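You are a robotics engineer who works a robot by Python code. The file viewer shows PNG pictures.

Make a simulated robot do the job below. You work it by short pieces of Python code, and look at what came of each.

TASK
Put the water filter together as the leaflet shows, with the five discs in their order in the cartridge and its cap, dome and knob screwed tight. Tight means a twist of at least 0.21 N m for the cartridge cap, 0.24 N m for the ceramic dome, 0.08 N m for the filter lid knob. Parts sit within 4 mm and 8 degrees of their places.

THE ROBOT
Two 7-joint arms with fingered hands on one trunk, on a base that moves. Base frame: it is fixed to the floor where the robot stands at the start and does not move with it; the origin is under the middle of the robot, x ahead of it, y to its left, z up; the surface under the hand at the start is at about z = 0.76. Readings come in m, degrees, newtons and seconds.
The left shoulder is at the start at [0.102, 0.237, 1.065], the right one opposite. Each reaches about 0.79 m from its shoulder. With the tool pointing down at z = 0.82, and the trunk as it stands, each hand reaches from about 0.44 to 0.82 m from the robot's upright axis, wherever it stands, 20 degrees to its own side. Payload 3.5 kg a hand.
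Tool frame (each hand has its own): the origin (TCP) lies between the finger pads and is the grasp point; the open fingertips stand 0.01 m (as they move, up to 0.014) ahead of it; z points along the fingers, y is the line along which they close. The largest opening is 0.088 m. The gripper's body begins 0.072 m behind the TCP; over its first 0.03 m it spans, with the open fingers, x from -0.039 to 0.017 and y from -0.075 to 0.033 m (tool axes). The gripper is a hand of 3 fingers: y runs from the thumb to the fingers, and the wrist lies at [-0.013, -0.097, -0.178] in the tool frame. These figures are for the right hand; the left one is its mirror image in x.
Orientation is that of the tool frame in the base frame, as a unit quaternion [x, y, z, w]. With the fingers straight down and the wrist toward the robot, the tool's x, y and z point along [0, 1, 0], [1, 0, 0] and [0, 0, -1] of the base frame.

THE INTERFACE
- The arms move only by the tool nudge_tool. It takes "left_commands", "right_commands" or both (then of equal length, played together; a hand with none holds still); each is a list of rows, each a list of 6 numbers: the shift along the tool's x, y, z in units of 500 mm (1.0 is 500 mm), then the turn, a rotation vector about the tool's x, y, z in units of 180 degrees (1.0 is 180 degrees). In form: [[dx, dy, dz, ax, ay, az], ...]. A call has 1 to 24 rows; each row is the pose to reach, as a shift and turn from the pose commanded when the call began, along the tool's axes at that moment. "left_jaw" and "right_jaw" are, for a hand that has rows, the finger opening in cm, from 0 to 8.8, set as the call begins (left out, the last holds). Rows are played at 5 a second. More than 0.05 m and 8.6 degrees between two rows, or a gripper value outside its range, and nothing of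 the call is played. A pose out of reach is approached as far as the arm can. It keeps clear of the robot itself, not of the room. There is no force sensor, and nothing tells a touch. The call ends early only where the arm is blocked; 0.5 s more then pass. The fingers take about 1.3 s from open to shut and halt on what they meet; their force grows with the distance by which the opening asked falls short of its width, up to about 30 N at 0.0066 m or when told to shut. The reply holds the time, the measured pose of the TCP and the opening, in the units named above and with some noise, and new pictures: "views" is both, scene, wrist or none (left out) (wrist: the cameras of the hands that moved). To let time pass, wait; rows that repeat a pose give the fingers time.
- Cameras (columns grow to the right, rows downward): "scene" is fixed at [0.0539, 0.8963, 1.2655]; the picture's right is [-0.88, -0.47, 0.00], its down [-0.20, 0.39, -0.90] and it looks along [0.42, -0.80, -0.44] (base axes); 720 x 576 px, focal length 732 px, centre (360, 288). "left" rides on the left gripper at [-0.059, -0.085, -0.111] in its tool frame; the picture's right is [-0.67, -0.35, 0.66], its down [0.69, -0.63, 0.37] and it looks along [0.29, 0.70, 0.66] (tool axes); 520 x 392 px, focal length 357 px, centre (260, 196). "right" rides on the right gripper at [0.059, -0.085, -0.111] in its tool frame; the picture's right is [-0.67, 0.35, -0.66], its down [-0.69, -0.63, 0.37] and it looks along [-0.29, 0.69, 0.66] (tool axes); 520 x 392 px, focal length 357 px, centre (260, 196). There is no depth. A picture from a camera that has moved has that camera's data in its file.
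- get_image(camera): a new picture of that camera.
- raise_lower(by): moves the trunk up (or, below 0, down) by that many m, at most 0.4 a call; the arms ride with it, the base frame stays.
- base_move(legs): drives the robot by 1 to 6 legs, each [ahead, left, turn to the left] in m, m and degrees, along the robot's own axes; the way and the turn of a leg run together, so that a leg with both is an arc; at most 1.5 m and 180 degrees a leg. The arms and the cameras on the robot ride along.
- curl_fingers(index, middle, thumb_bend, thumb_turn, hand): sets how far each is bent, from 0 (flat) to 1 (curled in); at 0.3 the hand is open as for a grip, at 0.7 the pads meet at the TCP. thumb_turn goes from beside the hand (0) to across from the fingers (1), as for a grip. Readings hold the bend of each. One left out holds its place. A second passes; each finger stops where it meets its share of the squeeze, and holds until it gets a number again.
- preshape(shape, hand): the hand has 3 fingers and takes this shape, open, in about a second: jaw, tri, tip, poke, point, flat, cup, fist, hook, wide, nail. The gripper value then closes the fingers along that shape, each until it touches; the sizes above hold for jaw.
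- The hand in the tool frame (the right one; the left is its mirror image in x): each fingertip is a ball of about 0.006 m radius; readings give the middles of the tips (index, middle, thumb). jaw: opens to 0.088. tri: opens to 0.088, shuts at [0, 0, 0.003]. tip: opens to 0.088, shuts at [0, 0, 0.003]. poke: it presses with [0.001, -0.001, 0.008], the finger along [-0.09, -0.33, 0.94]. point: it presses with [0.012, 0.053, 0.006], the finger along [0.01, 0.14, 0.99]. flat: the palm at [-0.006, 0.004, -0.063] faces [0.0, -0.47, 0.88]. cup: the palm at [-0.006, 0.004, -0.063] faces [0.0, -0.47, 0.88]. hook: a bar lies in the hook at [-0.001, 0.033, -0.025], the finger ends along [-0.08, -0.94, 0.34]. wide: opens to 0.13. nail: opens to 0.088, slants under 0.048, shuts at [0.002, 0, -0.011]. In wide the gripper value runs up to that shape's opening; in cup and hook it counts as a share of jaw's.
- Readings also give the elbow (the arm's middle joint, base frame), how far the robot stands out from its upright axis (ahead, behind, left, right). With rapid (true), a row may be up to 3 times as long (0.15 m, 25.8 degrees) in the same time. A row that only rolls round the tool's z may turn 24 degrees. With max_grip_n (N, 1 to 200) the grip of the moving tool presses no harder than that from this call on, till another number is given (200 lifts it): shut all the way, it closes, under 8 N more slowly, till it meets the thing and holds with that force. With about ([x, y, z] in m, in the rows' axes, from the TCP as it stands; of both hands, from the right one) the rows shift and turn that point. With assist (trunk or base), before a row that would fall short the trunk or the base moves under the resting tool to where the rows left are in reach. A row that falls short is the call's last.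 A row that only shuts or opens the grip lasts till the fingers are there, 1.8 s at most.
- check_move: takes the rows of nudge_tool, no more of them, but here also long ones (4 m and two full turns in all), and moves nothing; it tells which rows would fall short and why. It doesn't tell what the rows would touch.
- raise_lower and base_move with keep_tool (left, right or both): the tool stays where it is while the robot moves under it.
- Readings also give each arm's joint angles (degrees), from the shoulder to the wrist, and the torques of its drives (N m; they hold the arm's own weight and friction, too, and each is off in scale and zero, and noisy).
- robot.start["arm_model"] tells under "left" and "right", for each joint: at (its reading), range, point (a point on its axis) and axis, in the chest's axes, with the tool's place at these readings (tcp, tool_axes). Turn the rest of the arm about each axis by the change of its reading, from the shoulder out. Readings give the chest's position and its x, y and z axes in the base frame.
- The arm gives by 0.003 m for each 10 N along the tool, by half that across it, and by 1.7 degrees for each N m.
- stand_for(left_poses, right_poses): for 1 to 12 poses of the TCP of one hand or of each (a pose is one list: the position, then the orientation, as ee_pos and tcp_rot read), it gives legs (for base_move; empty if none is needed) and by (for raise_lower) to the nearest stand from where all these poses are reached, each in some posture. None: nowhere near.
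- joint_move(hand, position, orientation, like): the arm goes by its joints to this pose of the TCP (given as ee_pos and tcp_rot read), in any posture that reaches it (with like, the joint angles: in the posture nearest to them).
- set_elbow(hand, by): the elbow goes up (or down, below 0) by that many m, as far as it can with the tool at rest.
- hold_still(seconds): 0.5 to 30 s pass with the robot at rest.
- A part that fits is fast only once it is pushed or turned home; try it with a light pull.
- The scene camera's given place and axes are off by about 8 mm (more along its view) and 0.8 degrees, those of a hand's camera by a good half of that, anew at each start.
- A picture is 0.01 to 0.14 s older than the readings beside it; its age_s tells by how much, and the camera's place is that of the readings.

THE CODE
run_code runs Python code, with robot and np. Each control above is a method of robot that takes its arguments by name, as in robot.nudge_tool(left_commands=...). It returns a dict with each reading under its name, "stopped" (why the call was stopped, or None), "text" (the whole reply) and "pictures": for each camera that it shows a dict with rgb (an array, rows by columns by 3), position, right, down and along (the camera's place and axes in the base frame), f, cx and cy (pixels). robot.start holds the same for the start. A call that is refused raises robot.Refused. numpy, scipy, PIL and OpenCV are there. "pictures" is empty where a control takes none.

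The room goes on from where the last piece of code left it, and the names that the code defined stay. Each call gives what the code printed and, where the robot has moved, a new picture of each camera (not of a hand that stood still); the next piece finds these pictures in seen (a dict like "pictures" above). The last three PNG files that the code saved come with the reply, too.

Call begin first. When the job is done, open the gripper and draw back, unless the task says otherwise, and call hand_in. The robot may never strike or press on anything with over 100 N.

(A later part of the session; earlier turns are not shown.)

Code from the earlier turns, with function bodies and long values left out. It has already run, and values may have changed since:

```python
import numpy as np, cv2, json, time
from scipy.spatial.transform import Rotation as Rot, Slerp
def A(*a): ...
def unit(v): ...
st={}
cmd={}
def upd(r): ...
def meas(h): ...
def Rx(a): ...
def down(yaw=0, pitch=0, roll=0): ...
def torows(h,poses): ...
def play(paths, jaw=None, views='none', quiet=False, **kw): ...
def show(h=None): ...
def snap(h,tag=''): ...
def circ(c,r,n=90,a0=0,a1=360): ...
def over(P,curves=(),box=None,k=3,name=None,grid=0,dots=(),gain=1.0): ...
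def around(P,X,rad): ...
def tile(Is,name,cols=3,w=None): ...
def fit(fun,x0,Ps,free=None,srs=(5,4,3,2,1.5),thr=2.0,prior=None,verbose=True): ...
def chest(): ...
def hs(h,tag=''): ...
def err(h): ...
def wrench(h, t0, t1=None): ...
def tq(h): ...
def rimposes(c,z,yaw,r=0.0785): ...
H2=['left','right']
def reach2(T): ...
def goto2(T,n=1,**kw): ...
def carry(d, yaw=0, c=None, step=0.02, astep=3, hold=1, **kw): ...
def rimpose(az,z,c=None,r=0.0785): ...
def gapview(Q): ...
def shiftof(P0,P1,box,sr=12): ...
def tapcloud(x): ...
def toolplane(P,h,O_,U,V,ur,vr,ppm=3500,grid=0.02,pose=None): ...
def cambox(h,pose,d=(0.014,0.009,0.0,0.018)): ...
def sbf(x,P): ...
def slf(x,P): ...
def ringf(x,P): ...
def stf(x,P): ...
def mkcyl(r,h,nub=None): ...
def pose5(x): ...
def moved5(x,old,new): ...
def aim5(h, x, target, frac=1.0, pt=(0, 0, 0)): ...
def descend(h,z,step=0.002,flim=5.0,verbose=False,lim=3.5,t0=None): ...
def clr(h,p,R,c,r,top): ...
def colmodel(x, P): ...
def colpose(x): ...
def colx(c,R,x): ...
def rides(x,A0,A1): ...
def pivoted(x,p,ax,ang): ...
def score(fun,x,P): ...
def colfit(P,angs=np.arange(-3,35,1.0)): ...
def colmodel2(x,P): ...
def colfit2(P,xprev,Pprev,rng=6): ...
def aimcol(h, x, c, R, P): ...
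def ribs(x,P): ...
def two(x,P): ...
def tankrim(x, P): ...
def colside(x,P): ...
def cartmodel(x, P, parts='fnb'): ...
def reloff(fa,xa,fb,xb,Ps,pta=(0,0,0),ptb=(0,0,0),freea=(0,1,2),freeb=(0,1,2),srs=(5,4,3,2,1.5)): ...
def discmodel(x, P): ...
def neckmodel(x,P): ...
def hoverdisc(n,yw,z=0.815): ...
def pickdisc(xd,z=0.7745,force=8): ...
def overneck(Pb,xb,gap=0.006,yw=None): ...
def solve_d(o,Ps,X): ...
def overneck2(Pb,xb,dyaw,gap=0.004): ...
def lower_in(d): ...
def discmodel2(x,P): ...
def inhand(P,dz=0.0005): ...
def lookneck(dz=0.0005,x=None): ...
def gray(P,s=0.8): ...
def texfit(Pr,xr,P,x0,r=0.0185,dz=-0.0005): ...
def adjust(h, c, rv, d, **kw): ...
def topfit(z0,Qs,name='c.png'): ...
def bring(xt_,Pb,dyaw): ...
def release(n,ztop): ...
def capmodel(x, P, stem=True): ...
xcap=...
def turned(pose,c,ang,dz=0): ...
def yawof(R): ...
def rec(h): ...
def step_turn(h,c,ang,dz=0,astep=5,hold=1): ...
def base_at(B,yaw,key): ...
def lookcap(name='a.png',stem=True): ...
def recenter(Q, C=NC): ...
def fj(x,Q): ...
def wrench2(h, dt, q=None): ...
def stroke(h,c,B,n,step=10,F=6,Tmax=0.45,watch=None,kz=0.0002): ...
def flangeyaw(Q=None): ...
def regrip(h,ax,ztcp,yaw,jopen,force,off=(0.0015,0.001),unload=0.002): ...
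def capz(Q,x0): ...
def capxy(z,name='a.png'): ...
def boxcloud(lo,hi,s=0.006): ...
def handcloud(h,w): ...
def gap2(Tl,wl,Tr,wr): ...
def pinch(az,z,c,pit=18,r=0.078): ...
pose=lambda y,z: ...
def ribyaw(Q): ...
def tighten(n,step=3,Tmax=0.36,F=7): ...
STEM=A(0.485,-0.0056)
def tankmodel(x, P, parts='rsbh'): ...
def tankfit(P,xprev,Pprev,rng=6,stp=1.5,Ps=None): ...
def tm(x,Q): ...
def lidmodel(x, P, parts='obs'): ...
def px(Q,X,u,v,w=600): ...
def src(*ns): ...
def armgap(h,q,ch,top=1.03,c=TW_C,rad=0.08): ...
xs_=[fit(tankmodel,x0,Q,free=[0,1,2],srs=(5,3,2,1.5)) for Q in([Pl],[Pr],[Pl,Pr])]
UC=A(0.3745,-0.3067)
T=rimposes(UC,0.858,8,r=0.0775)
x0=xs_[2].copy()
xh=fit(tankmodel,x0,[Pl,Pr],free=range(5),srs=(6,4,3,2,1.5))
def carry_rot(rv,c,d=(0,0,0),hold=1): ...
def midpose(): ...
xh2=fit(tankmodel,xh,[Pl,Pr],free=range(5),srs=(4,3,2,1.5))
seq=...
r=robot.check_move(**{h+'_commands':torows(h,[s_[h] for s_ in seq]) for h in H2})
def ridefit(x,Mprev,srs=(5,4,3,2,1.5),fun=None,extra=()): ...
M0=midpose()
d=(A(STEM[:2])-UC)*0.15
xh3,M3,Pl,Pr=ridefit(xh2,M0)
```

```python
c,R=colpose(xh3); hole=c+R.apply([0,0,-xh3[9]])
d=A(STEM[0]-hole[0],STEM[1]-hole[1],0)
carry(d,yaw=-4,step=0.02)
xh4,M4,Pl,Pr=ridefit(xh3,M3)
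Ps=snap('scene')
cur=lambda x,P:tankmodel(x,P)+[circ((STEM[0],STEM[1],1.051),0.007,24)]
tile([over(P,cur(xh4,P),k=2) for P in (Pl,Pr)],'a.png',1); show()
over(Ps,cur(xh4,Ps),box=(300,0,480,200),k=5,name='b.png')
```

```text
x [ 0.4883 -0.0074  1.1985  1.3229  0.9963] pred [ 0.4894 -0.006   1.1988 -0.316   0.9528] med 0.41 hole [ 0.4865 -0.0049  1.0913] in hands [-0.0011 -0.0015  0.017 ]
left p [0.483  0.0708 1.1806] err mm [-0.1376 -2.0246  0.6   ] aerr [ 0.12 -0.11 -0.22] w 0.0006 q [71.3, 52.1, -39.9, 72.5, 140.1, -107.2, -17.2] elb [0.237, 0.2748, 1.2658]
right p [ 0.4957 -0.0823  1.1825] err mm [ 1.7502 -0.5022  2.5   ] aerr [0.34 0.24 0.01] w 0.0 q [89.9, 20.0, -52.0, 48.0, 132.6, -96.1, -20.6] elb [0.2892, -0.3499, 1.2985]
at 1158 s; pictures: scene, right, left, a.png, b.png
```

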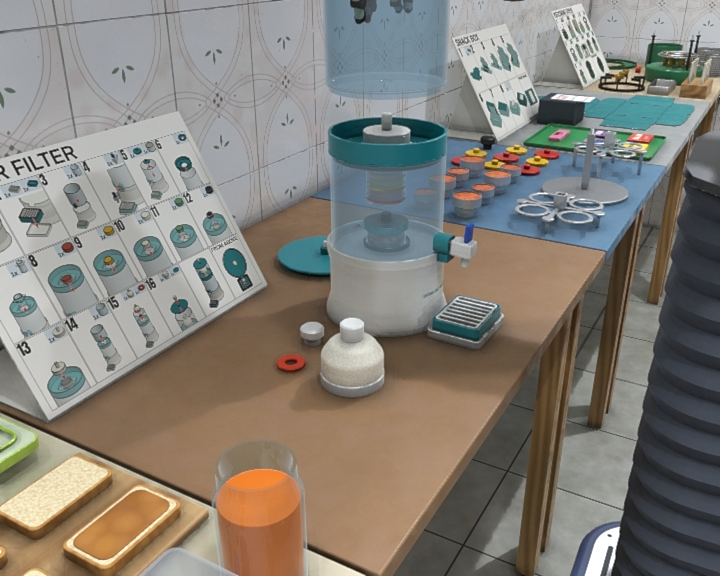

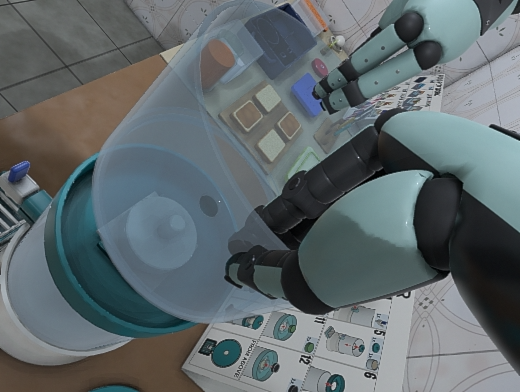

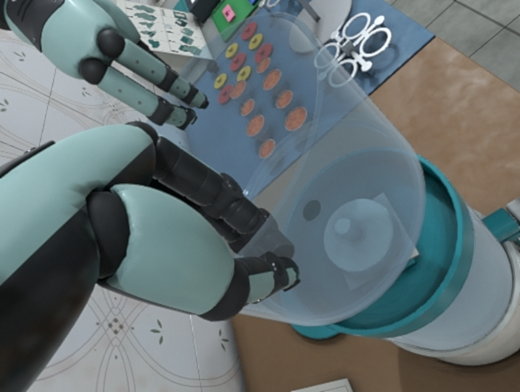

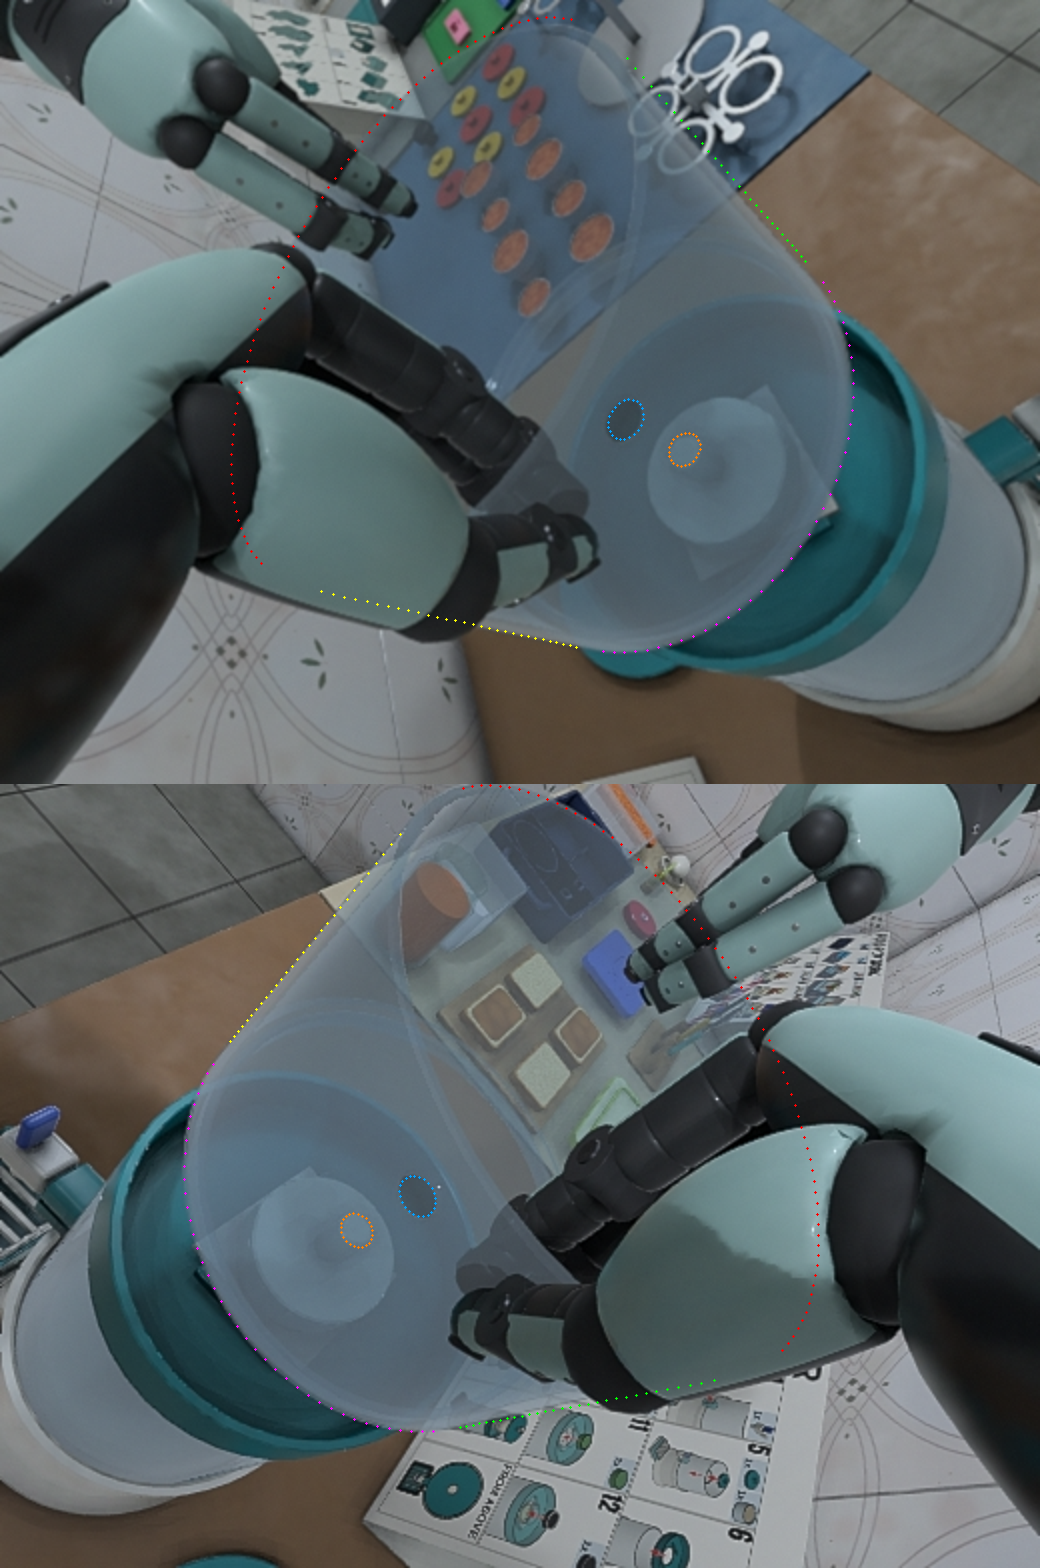

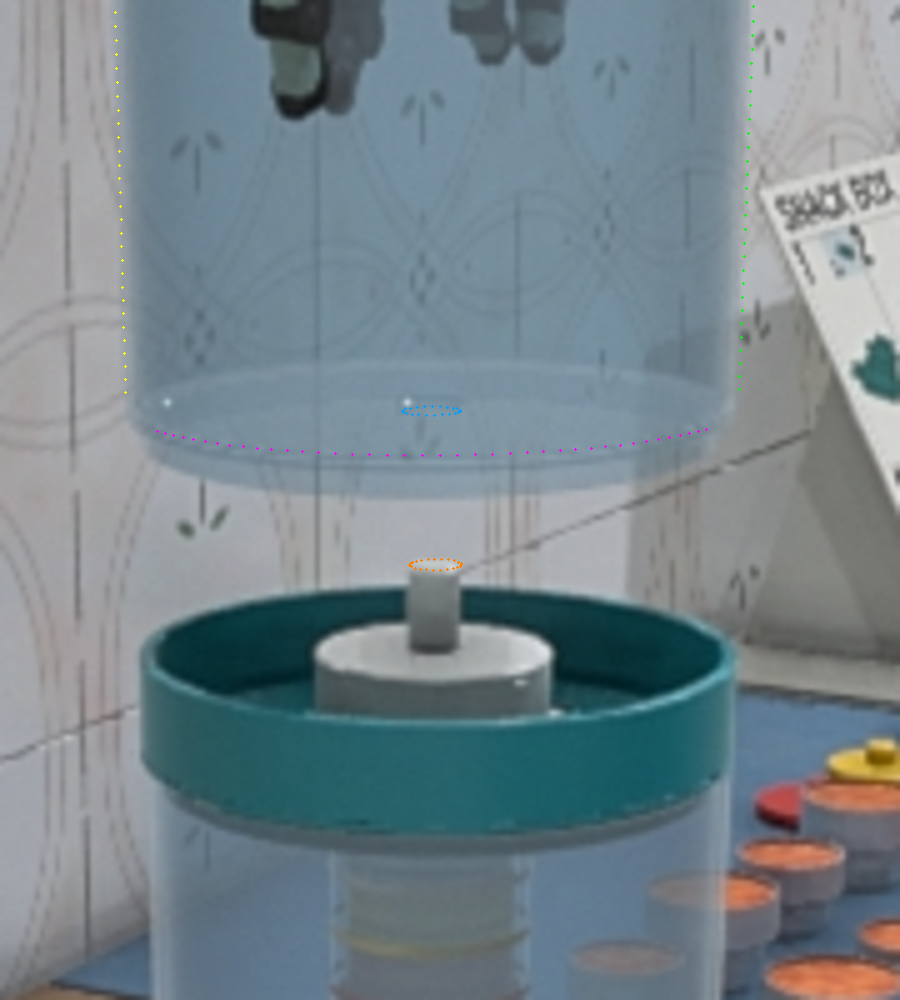

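```python
def holestem(Pl,Pr,hole,stem,name='a.png',rh=0.0077,srs=(4,3,2,1.5)):
    Is=[];rows=[];rhs=[]
    for P in (Pl,Pr):
        e1=P['right'];e2=P['down']
        fh=lambda x,P:[circ(hole+x[0]*e1+x[1]*e2,rh,36)]
        fs=lambda x,P:[circ(stem+x[0]*e1+x[1]*e2-[0,0,0.0003],0.007,30),circ(stem+x[0]*e1+x[1]*e2-[0,0,0.0225],xcap[6],70)]
        a=fit(fh,[0,0],[P],srs=srs,verbose=False,thr=1.0); na=(fit.n,round(fit.med,2)); b=fit(fs,[0,0],[P],srs=srs,verbose=False,thr=1.0); nb=(fit.n,round(fit.med,2))
        H=hole+a[0]*e1+a[1]*e2; S=stem+b[0]*e1+b[1]*e2; v=unit(H-P['position']); N=np.eye(3)-np.outer(v,v)
        rows.append(N); rhs.append(N@(H-S)); print(P['h'],(a*1000).round(1),na,(b*1000).round(1),nb)
        Is.append(over(P,fh(a,P)+fs(b,P),box=around(P,stem-[0,0,0.008],0.042),k=6,gain=1.5))
    d,res=np.linalg.lstsq(np.vstack(rows),np.concatenate(rhs),rcond=None)[:2]
    print('hole - stem mm',(d*1000).round(2),'res',np.sqrt(res)*1000); tile(Is,name,2); return d
print(xcap)
carry_rot((0.3,-1.0,0),(0.4865,-0.0049,1.0913),d=(-0.001,0,-0.015),hold=0)
carry((0,0,-0.015))
xh5,M5,Pl,Pr=ridefit(xh4,M4)
c,R=colpose(xh5); hole=c+R.apply([0,0,-xh5[9]]); stem=A(STEM[0],STEM[1],1.051)
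d=holestem(Pl,Pr,hole,stem)
Ps=snap('scene'); over(Ps,cur(xh5,Ps),box=(300,0,480,200),k=5,name='b.png')
```

```text
[0.4307 0.355  0.7755 0.     0.     0.     0.0319 0.0162 0.0071 0.022 ]
x [ 0.4866 -0.0081  1.167   1.7665  0.2432] pred [ 0.4855 -0.0077  1.1674  1.4133  0.0245] med 0.31 hole [ 0.4861 -0.0048  1.0598] in hands [-0.0001 -0.0019  0.0165]
left [-1.2  0.3] (34, np.float64(0.21)) [0.  0.2] (86, np.float64(0.18))
right [-0.2  0.3] (35, np.float64(0.38)) [-1.8  0.3] (96, np.float64(0.24))
hole - stem mm [ 1.89  1.   10.3 ] res [0.173]
at 1159 s; pictures: scene, right, left, a.png, b.png
```

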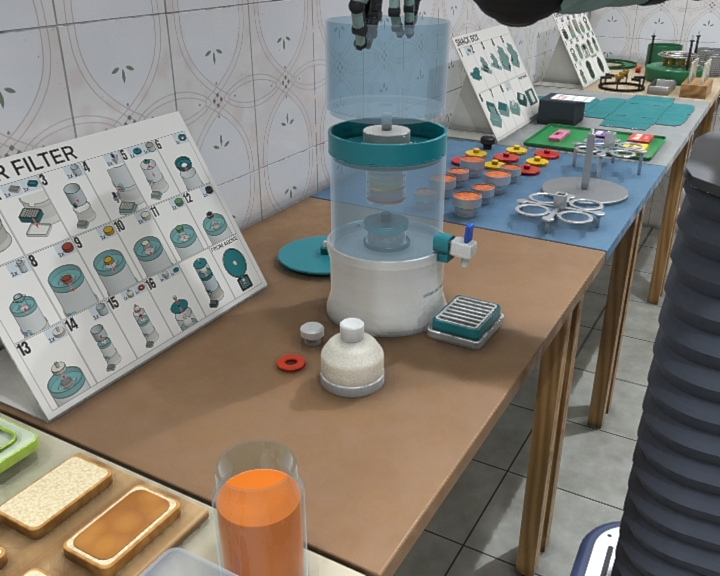

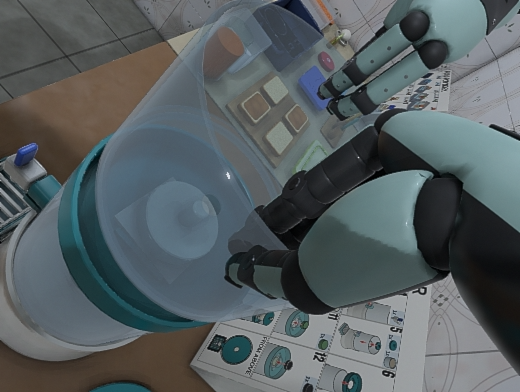

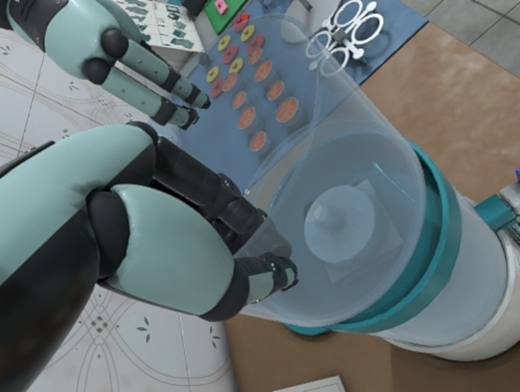

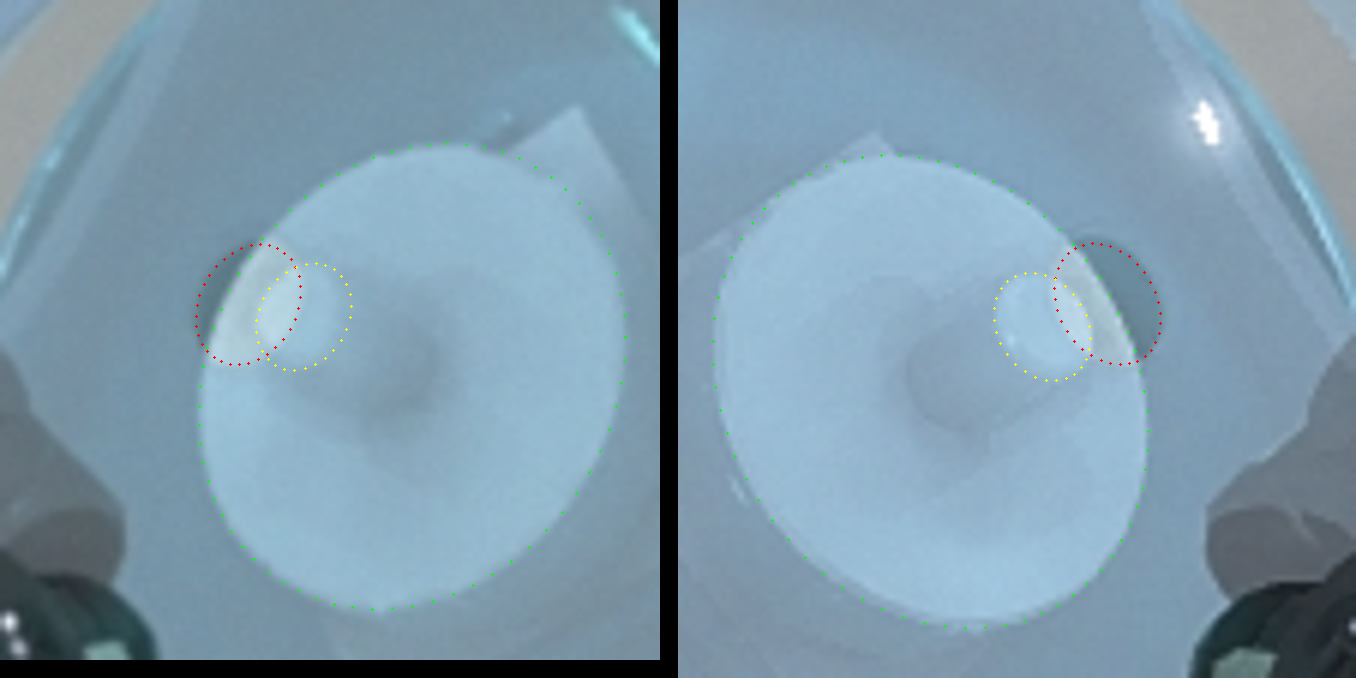

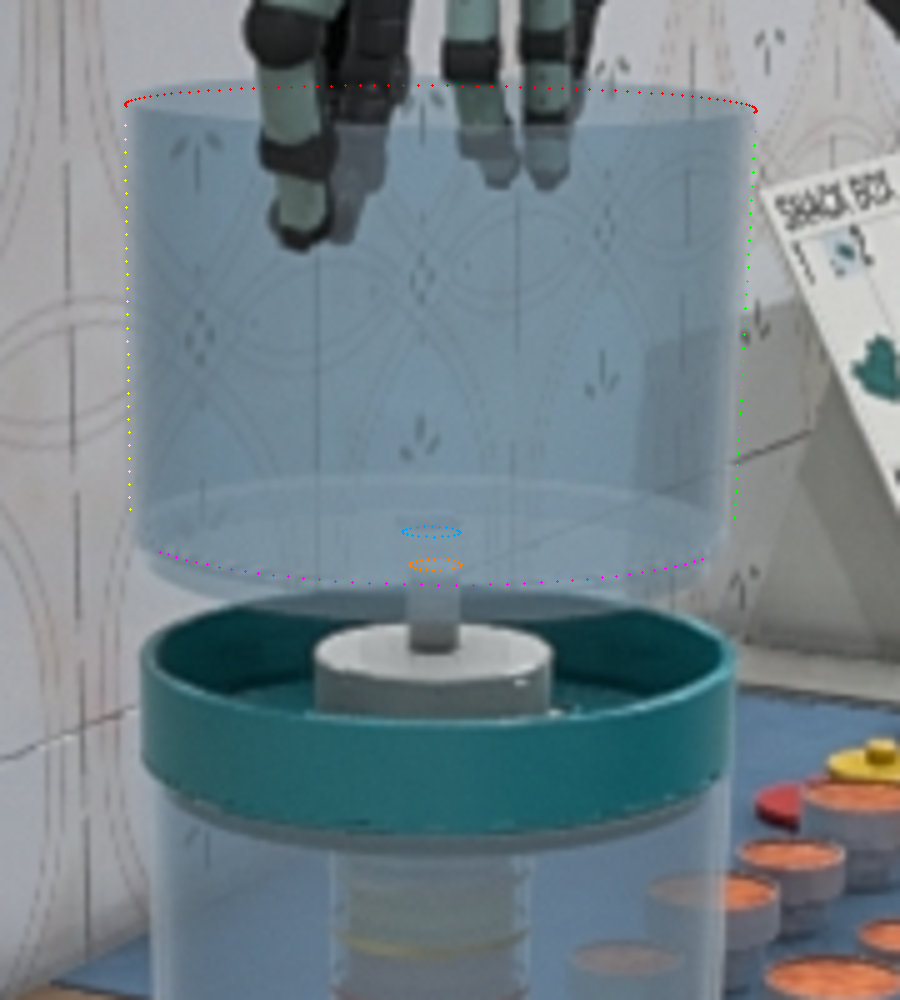

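```python
carry_rot((-1.0,0,0),hole,d=(-0.0019,-0.001,-0.006),hold=2)
xh6,M6,Pl,Pr=ridefit(xh5,M5)
c,R=colpose(xh6); hole=c+R.apply([0,0,-xh6[9]])
d=holestem(Pl,Pr,hole,stem); show()
```

```text
x [ 0.4851 -0.0073  1.1611  1.3284  1.8005] pred [ 0.4842 -0.0068  1.1614  0.8513  0.1557] med 0.42 hole [ 0.4817 -0.0048  1.0539] in hands [ 0.0007 -0.0025  0.0163]
left [-1.6  0.4] (33, np.float64(0.46)) [-0.3  0.7] (92, np.float64(0.32))
right [-0.4 -0.1] (36, np.float64(0.53)) [-1.8  0.1] (89, np.float64(0.19))
hole - stem mm [-2.81  0.72  4.75] res [0.2059]
left p [0.4787 0.0718 1.1442] err mm [ 0.0135 -1.1282  1.2272] aerr [ 0.29 -0.28 -0.22] w 0.0 q [65.5, 52.1, -38.4, 76.4, 135.4, -102.4, -20.6] elb [0.2238, 0.2869, 1.2423]
right p [ 0.4903 -0.0819  1.1454] err mm [ 0.7958 -0.2202  0.3495] aerr [-0.08  0.29  0.12] w 0.0 q [85.6, 20.6, -53.1, 53.3, 127.8, -91.9, -21.0] elb [0.2874, -0.3597, 1.2745]
at 1160 s; pictures: scene, right, left, a.png
```

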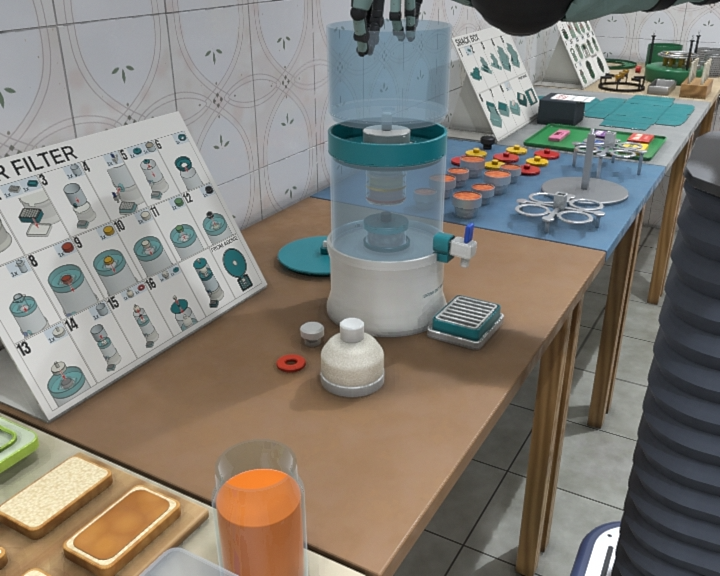

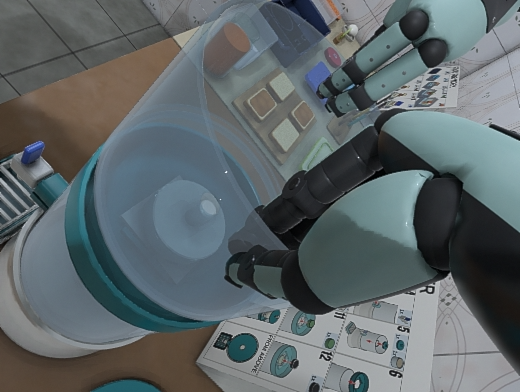

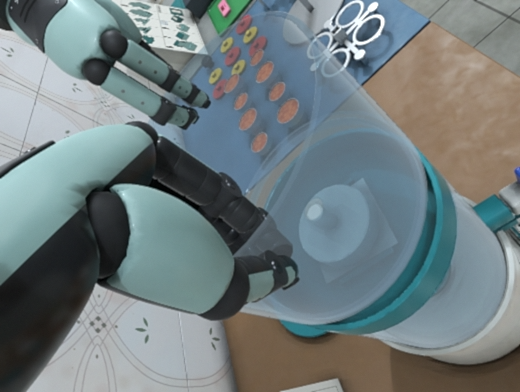

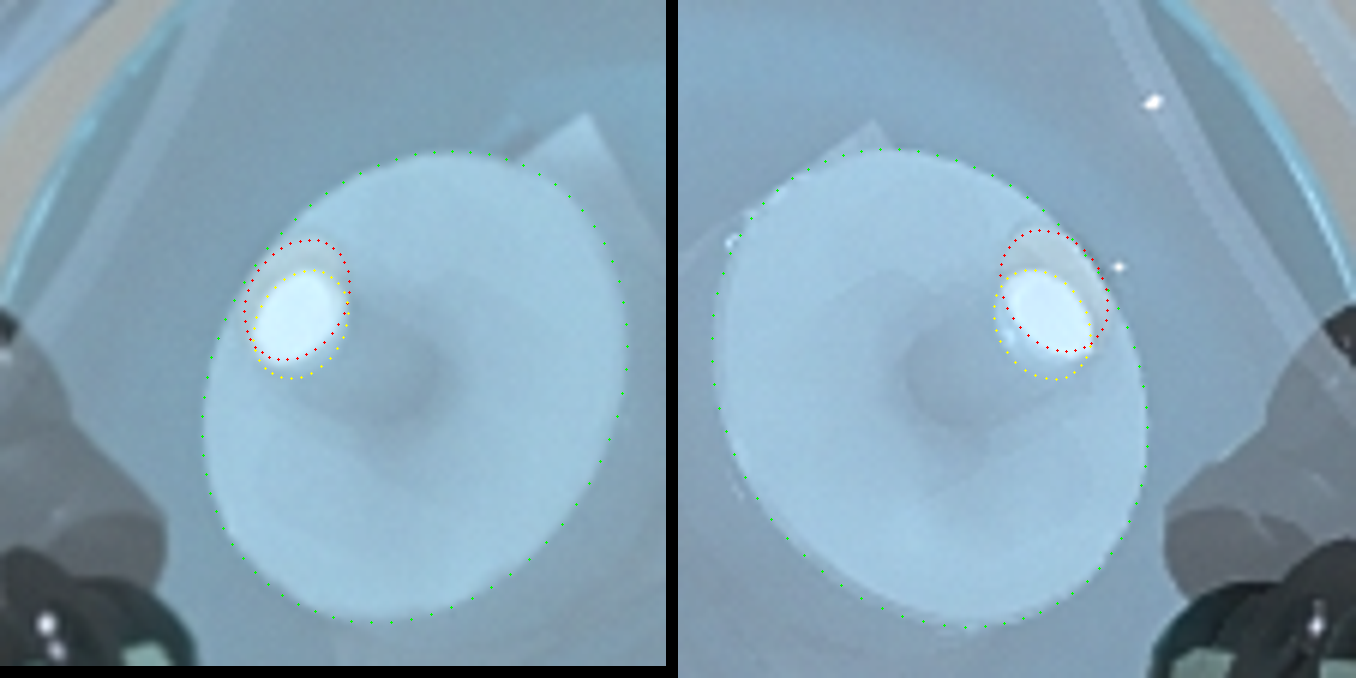

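```python
upd(robot.hold_still(seconds=1))
xh7,M7,Pl,Pr=ridefit(xh6,M6)
c,R=colpose(xh7); hole=c+R.apply([0,0,-xh7[9]])
d=holestem(Pl,Pr,hole,stem)
if np.hypot(d[0]+0.0028,d[1]-0.0007)<0.001:
    carry((-d[0],-d[1],-0.0012),hold=3)
    xh7,M7,Pl,Pr=ridefit(xh7,M7)
    c,R=colpose(xh7); hole=c+R.apply([0,0,-xh7[9]])
    d=holestem(Pl,Pr,hole,stem); show()
```

```text
x [ 0.4834 -0.0078  1.1614  1.4839  0.4671] pred [ 0.4851 -0.0075  1.1612  1.3307  1.7989] med 0.41 hole [ 0.4825 -0.005   1.0542] in hands [-0.0011 -0.0027  0.0165]
left [-1.5 -0.1] (31, np.float64(0.39)) [-0.3  0.9] (89, np.float64(0.31))
right [-0.8 -0.3] (34, np.float64(0.43)) [-1.8  0.3] (89, np.float64(0.24))
hole - stem mm [-2.6   0.3   5.15] res [0.0121]
x [ 0.4856 -0.0066  1.1597  0.6674  0.0027] pred [ 0.4856 -0.0078  1.1607  1.4829  0.4689] med 0.28 hole [ 0.4856 -0.0054  1.0525] in hands [-0.001  -0.0015  0.0155]
left [-1.1  0.1] (33, np.float64(0.37)) [0.5 0.1] (87, np.float64(0.19))
right [0.2 0. ] (31, np.float64(0.26)) [-1.8  0.4] (93, np.float64(0.15))
hole - stem mm [1.35 0.57 3.65] res [0.1176]
left p [0.48   0.0718 1.1435] err mm [-1.2864 -0.831   1.7272] aerr [ 0.29 -0.28 -0.22] w 0.0008 q [65.7, 51.6, -38.5, 75.5, 135.2, -102.5, -21.0] elb [0.2284, 0.2833, 1.2407]
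right p [ 0.4936 -0.0823  1.1449] err mm [ 1.4959 -0.3229  1.0495] aerr [-0.08  0.29  0.12] w 0.0 q [85.8, 19.9, -53.0, 51.6, 127.8, -92.2, -21.9] elb [0.2874, -0.3572, 1.2761]
at 1162 s; pictures: scene, right, a.png
```

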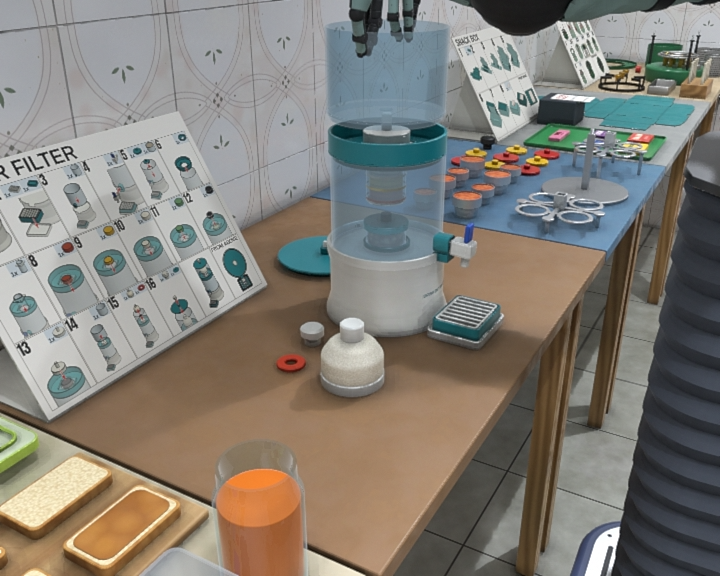

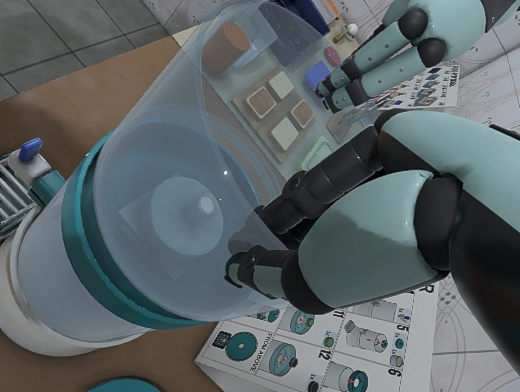

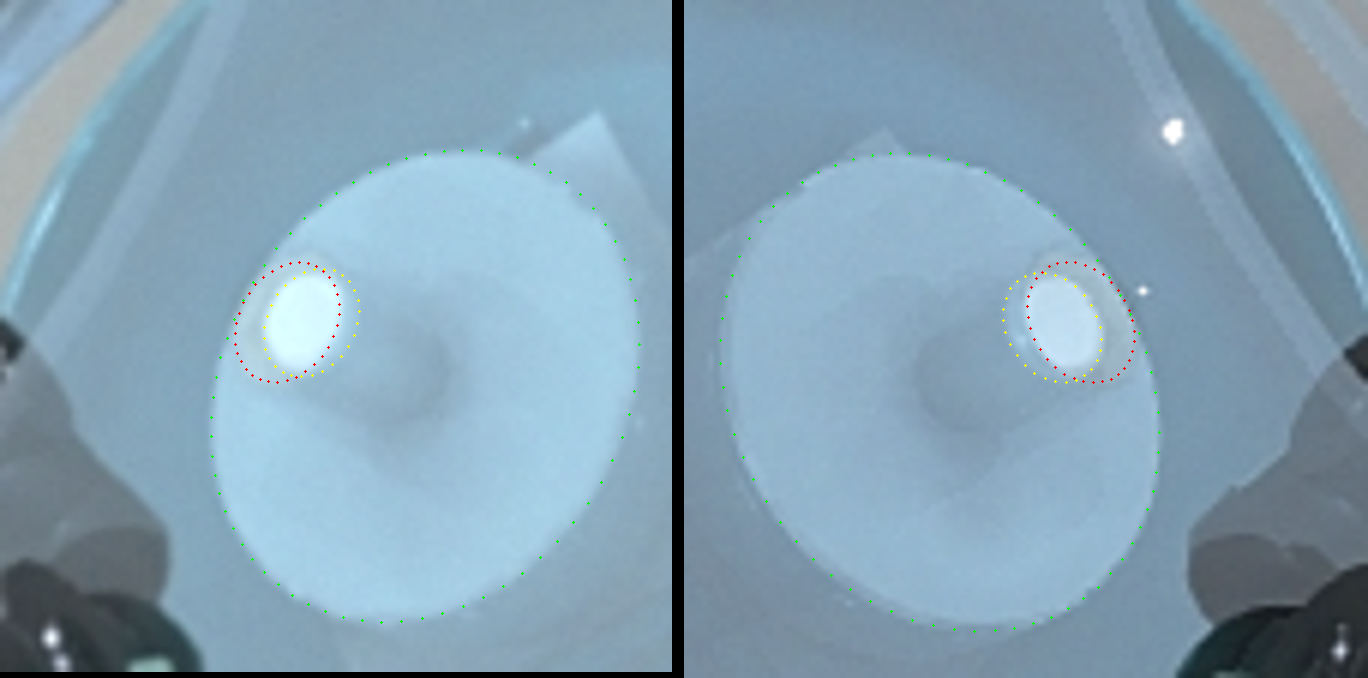

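```python
def look(name='a.png'):
    global xh7,M7,Pl,Pr,hole
    xh7,M7,Pl,Pr=ridefit(xh7,M7); c,R=colpose(xh7); hole=c+R.apply([0,0,-xh7[9]])
    return holestem(Pl,Pr,hole,stem,name,srs=(3,2,1.5))
carry((-0.0008,-0.0003,-0.001),hold=2); T0={h:tq(h) for h in H2}
d=look('a.png')
def FF(): return [(h[0],err(h)[0].round(1).tolist(),wrench(h,T0[h])[:3].round(1).tolist()) for h in H2]
for i in range(3):
    carry((0,0,-0.0015),hold=1); print(FF())
    if sum(wrench(h,T0[h])[2] for h in H2)>4: break
d=look('b.png')
```

```text
x [ 0.4858 -0.0073  1.1586  0.6253 -0.1676] pred [ 0.4856 -0.0071  1.1584  0.6679  0.0018] med 0.34 hole [ 0.4861 -0.0062  1.0514] in hands [-0.0008 -0.0017  0.0157]
left [-1.   0.3] (33, np.float64(0.33)) [0.5 0.7] (89, np.float64(0.27))
right [0.  0.9] (31, np.float64(0.27)) [-1.4  0.5] (92, np.float64(0.16))
hole - stem mm [ 1.9  -0.95  1.96] res [0.3414]
[('l', [-0.5, -1.4, -0.2], [1.5, 0.9, -1.1]), ('r', [1.4, -0.4, 1.3], [-3.9, -2.7, -0.4])]
[('l', [-0.2, -2.8, 2.0], [-2.9, 1.7, -1.2]), ('r', [1.0, -0.8, 1.7], [-8.5, -4.3, -1.7])]
[('l', [0.0, -1.3, 2.7], [-2.4, 1.7, -1.3]), ('r', [1.6, -1.0, 0.2], [-3.5, -1.7, -1.0])]
x [ 0.4858 -0.0076  1.1556  0.5488 -0.2854] pred [ 0.4857 -0.0077  1.1545  0.6233 -0.1103] med 0.45 hole [ 0.4864 -0.0066  1.0483] in hands [-0.0007 -0.0016  0.0168]
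left [-1.3  0.5] (32, np.float64(0.44)) [-0.5  0.4] (99, np.float64(0.23))
right [0.  0.1] (30, np.float64(0.52)) [-2.1  0.4] (96, np.float64(0.2))
hole - stem mm [ 2.01 -0.29 -0.93] res [0.6134]
at 1165 s; pictures: scene, right, left, a.png, b.png
```

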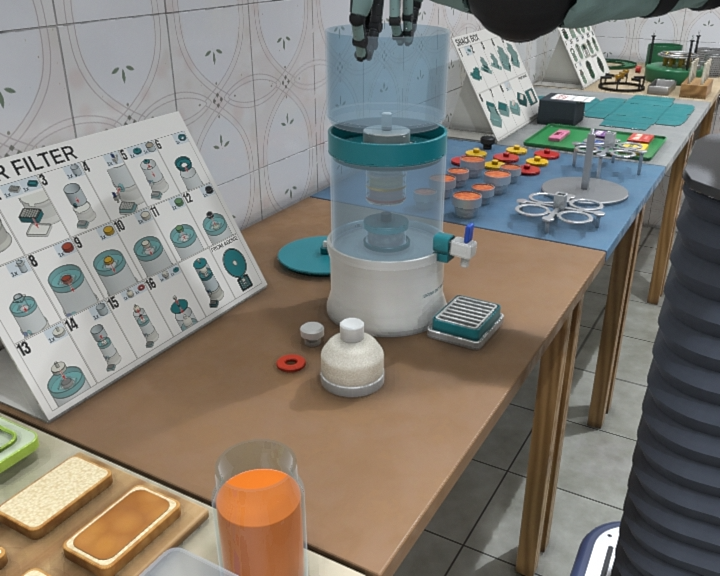

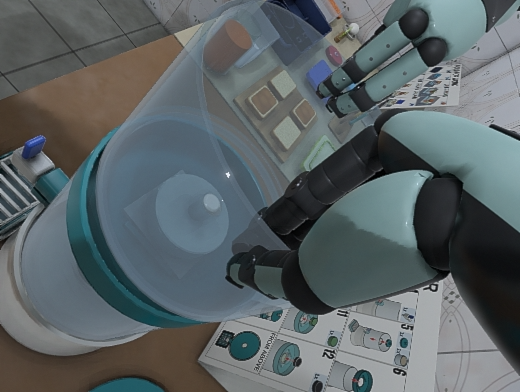

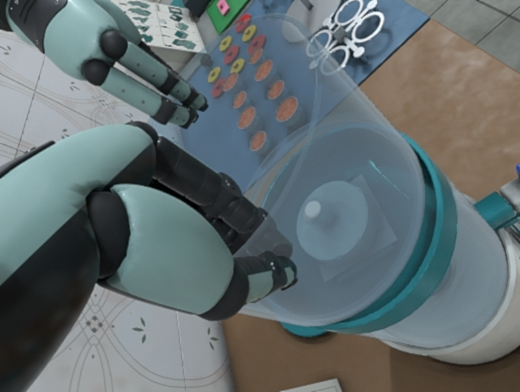

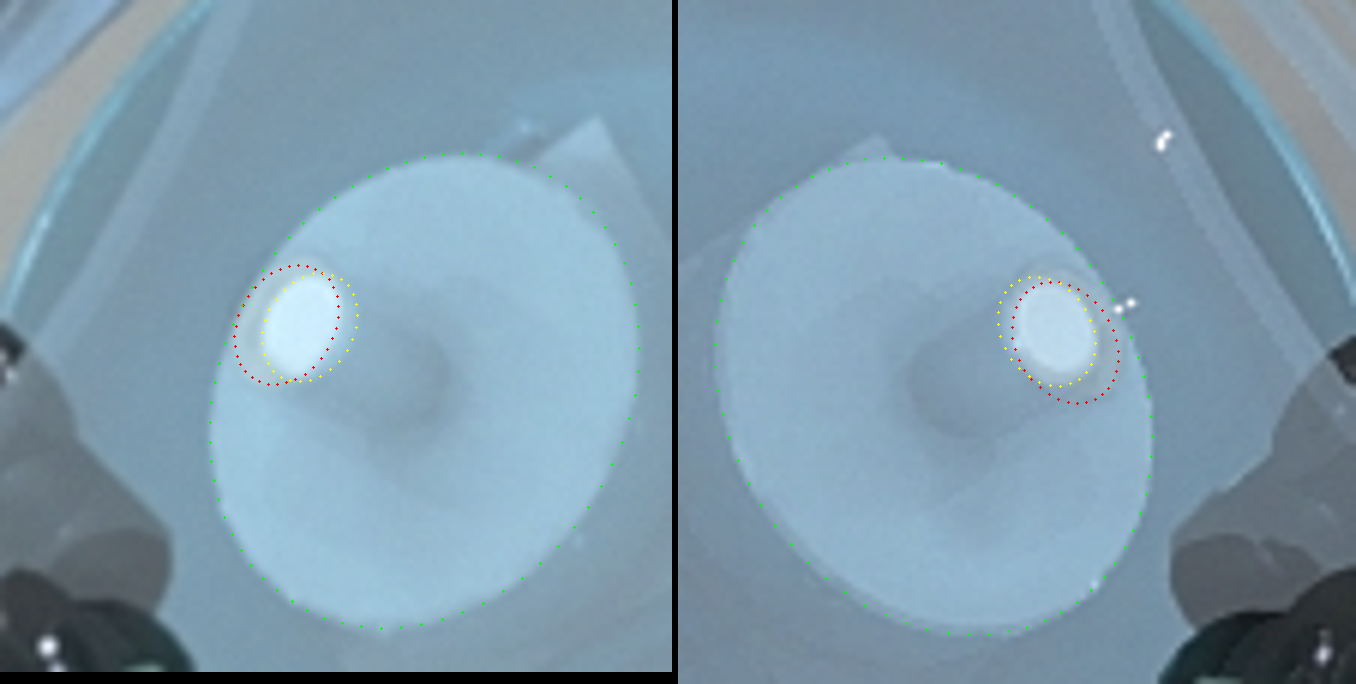

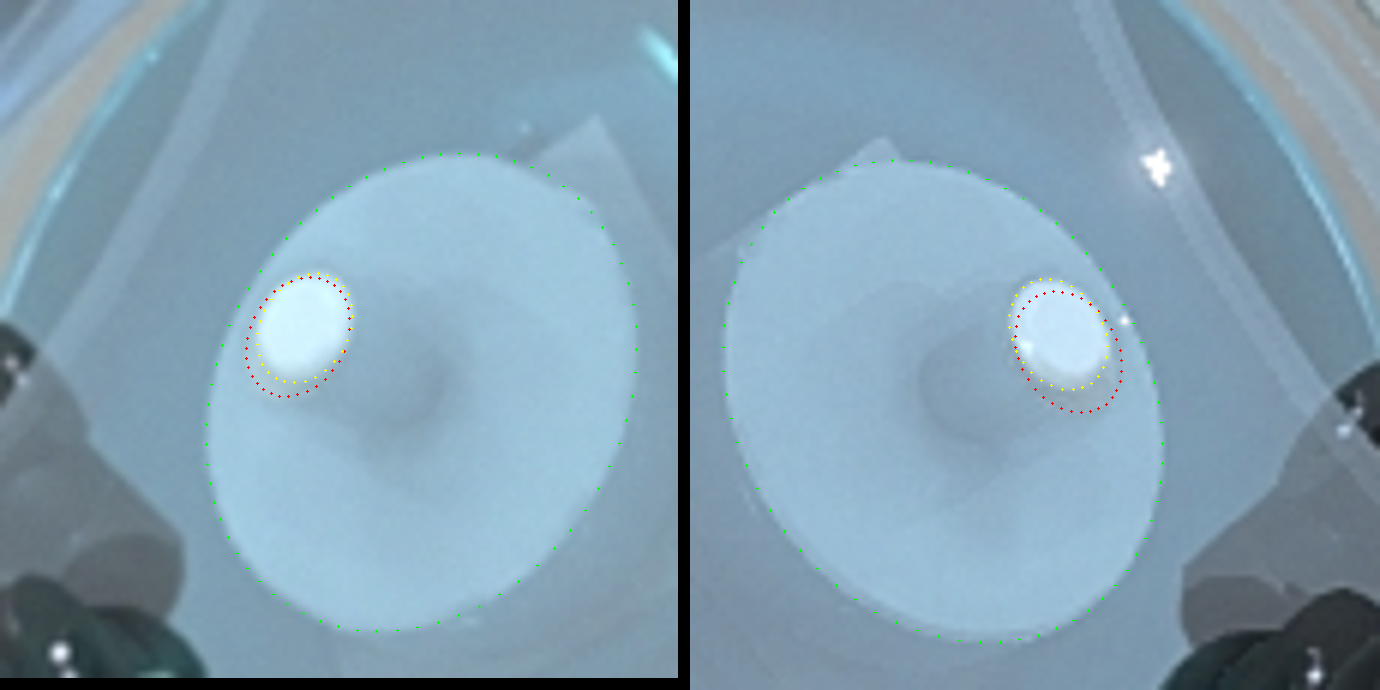

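```python
carry((-0.0012,0.0003,-0.0015),hold=1); print(FF())
for i in range(4):
    carry((0,0,-0.002),hold=1); print('%.4f'%cmd['left'][0][2],FF())
    if sum(wrench(h,T0[h])[2] for h in H2)>4: break
d=look('b.png')
Ps=snap('scene'); over(Ps,cur(xh7,Ps),box=(300,0,480,200),k=5,name='a.png')
```

```text
[('l', [0.6, -1.1, 1.5], [-0.4, -0.1, -0.8]), ('r', [0.3, -0.6, 0.9], [-5.5, -1.2, -1.5])]
1.1328 [('l', [0.4, 0.2, 1.8], [0.4, -1.2, -0.5]), ('r', [1.3, -0.2, 1.3], [-6.7, -2.5, -1.9])]
1.1308 [('l', [0.8, -2.3, 1.8], [-2.7, 0.7, -1.0]), ('r', [1.1, -1.2, 0.9], [-6.5, -2.2, -2.1])]
1.1288 [('l', [-0.2, -0.8, 1.5], [2.9, -0.5, -0.5]), ('r', [2.2, -2.1, 0.7], [-6.7, -2.3, -0.9])]
1.1268 [('l', [0.5, -1.0, 0.1], [2.1, 1.5, -1.1]), ('r', [1.5, -0.7, 1.4], [-2.9, -1.7, -1.4])]
x [ 0.4855 -0.0079  1.1456  1.272   0.2276] pred [ 0.4848 -0.007   1.1454  0.5488 -0.2854] med 0.35 hole [ 0.485  -0.0055  1.0384] in hands [-0.0001 -0.0025  0.017 ]
left [-0.9  0.5] (21, np.float64(0.41)) [0.2 1.1] (86, np.float64(0.24))
right [-0.8 -0.6] (31, np.float64(0.5)) [-1.  -0.1] (96, np.float64(0.2))
hole - stem mm [ -0.1   -0.29 -11.36] res [0.4693]
at 1168 s; pictures: scene, right, left, b.png, a.png
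```

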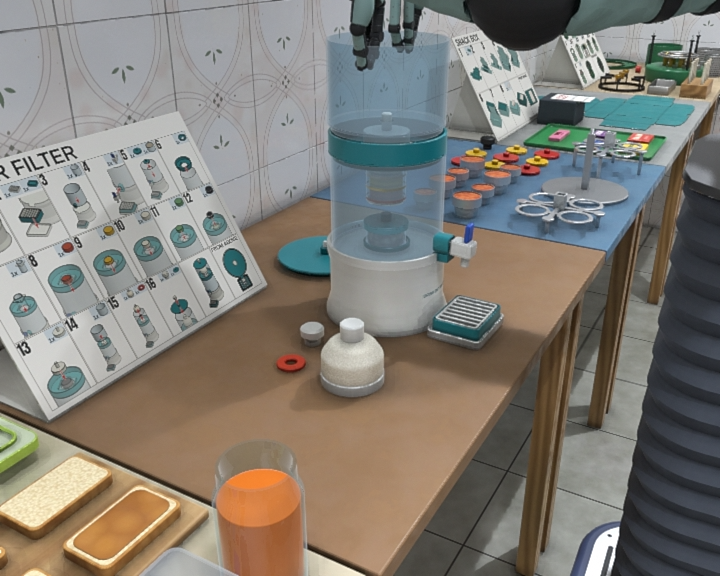

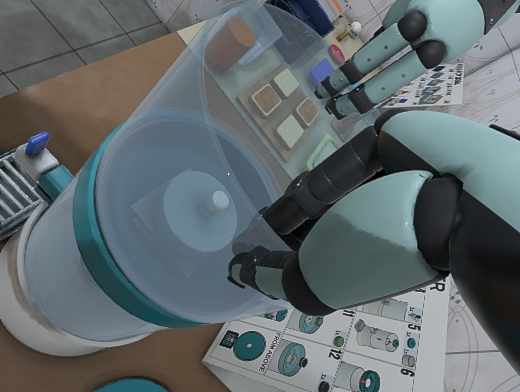

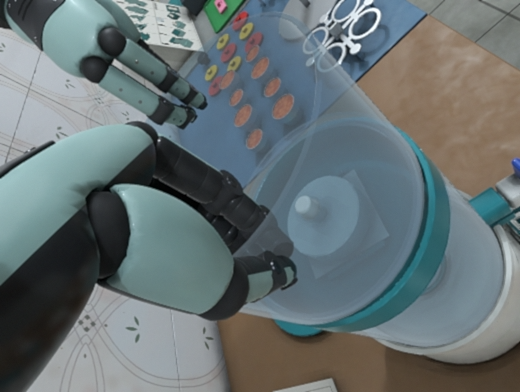

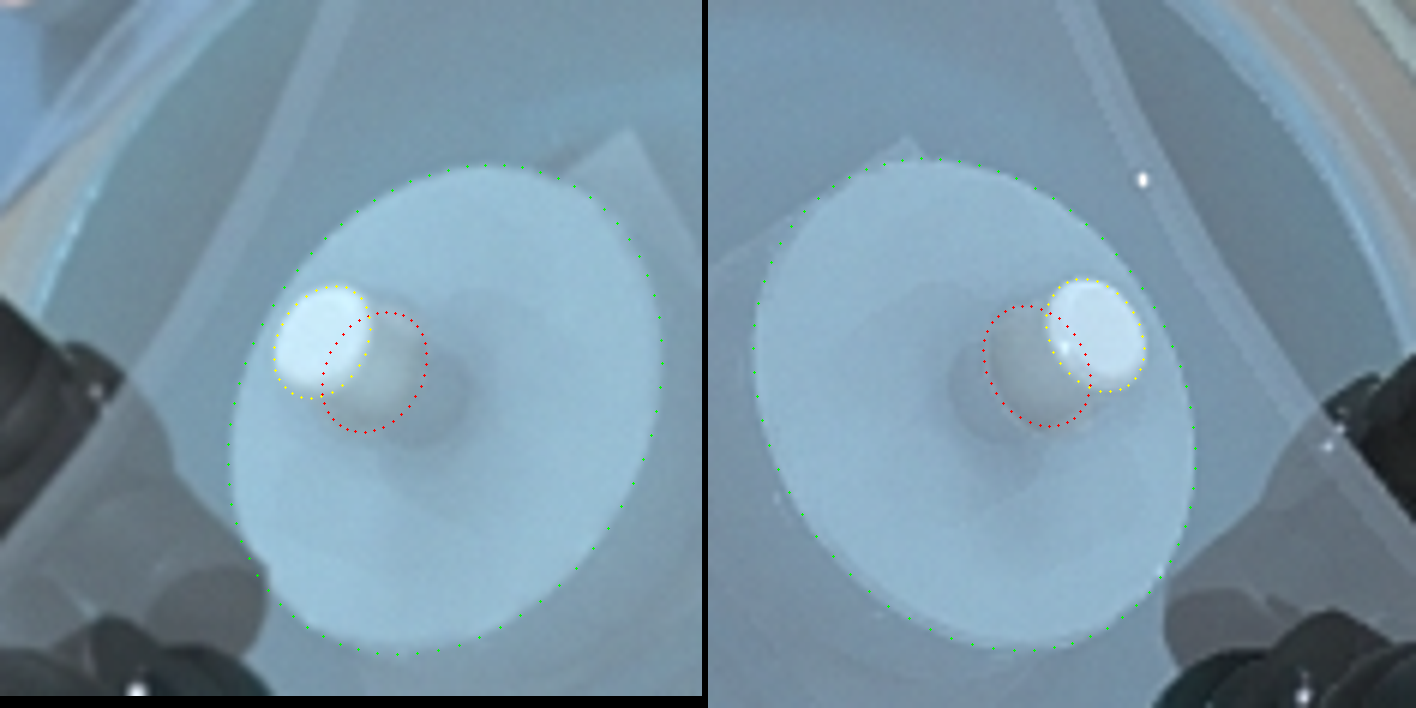

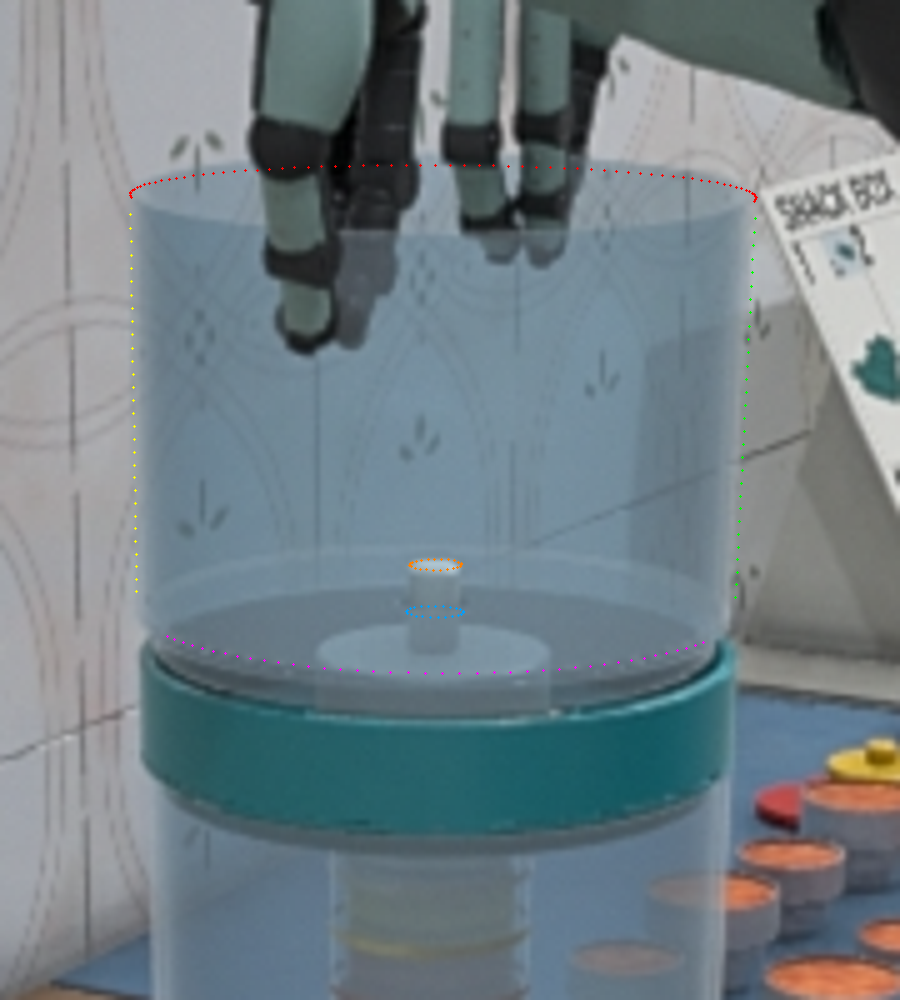

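```python
carry((-0.0006,0.0003,-0.0015),hold=1); print(FF())
for i in range(8):
    carry((0,0,-0.0017),hold=1); print('%.4f'%cmd['left'][0][2],FF())
    if min(wrench(h,T0[h])[2] for h in H2)>2.5 or max(wrench(h,T0[h])[2] for h in H2)>7: break
d=look('b.png')
Ps=snap('scene'); over(Ps,cur(xh7,Ps),box=(300,0,480,200),k=5,name='a.png')
```

```text
[('l', [0.4, -2.3, 1.3], [2.7, 0.4, -0.8]), ('r', [0.9, -1.4, 1.8], [-6.5, -3.4, -1.5])]
1.1236 [('l', [-1.7, -2.7, 1.7], [0.9, 0.4, -1.1]), ('r', [1.7, -1.2, 0.3], [-6.9, -3.6, -1.6])]
1.1219 [('l', [-0.4, -2.1, 1.8], [0.8, 1.0, -0.8]), ('r', [0.2, -1.7, 1.1], [-5.5, -2.9, -1.6])]
1.1202 [('l', [-0.1, -1.9, 3.6], [-1.2, 0.8, -1.2]), ('r', [1.5, -2.7, 0.1], [-3.4, 0.2, -0.8])]
1.1185 [('l', [0.1, -1.1, 3.0], [4.1, 1.1, -0.3]), ('r', [1.4, -2.2, 1.5], [-3.9, -2.0, -1.2])]
1.1168 [('l', [-0.3, -2.8, 2.1], [-2.7, 1.7, 2.4]), ('r', [0.2, -2.6, 1.4], [-4.2, -2.4, 1.6])]
1.1151 [('l', [-0.5, -3.0, 3.5], [2.4, 1.2, 7.4]), ('r', [0.3, -2.7, 2.7], [-8.4, -3.9, 4.6])]
x [ 0.484  -0.0104  1.1361  2.0154  0.6571] pred [ 0.4837 -0.0096  1.1363  1.3351  0.0578] med 0.37 hole [ 0.4828 -0.0066  1.0289] in hands [ 0.0001 -0.0033  0.0168]
left [ 0.1 -0.9] (27, np.float64(0.23)) [0.1 0. ] (78, np.float64(0.29))
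right [0.3 0.6] (27, np.float64(0.26)) [-0.1  0.5] (41, np.float64(0.51))
hole - stem mm [ -2.47  -1.42 -21.49] res [0.6325]
at 1173 s; pictures: scene, right, left, b.png, a.png
```

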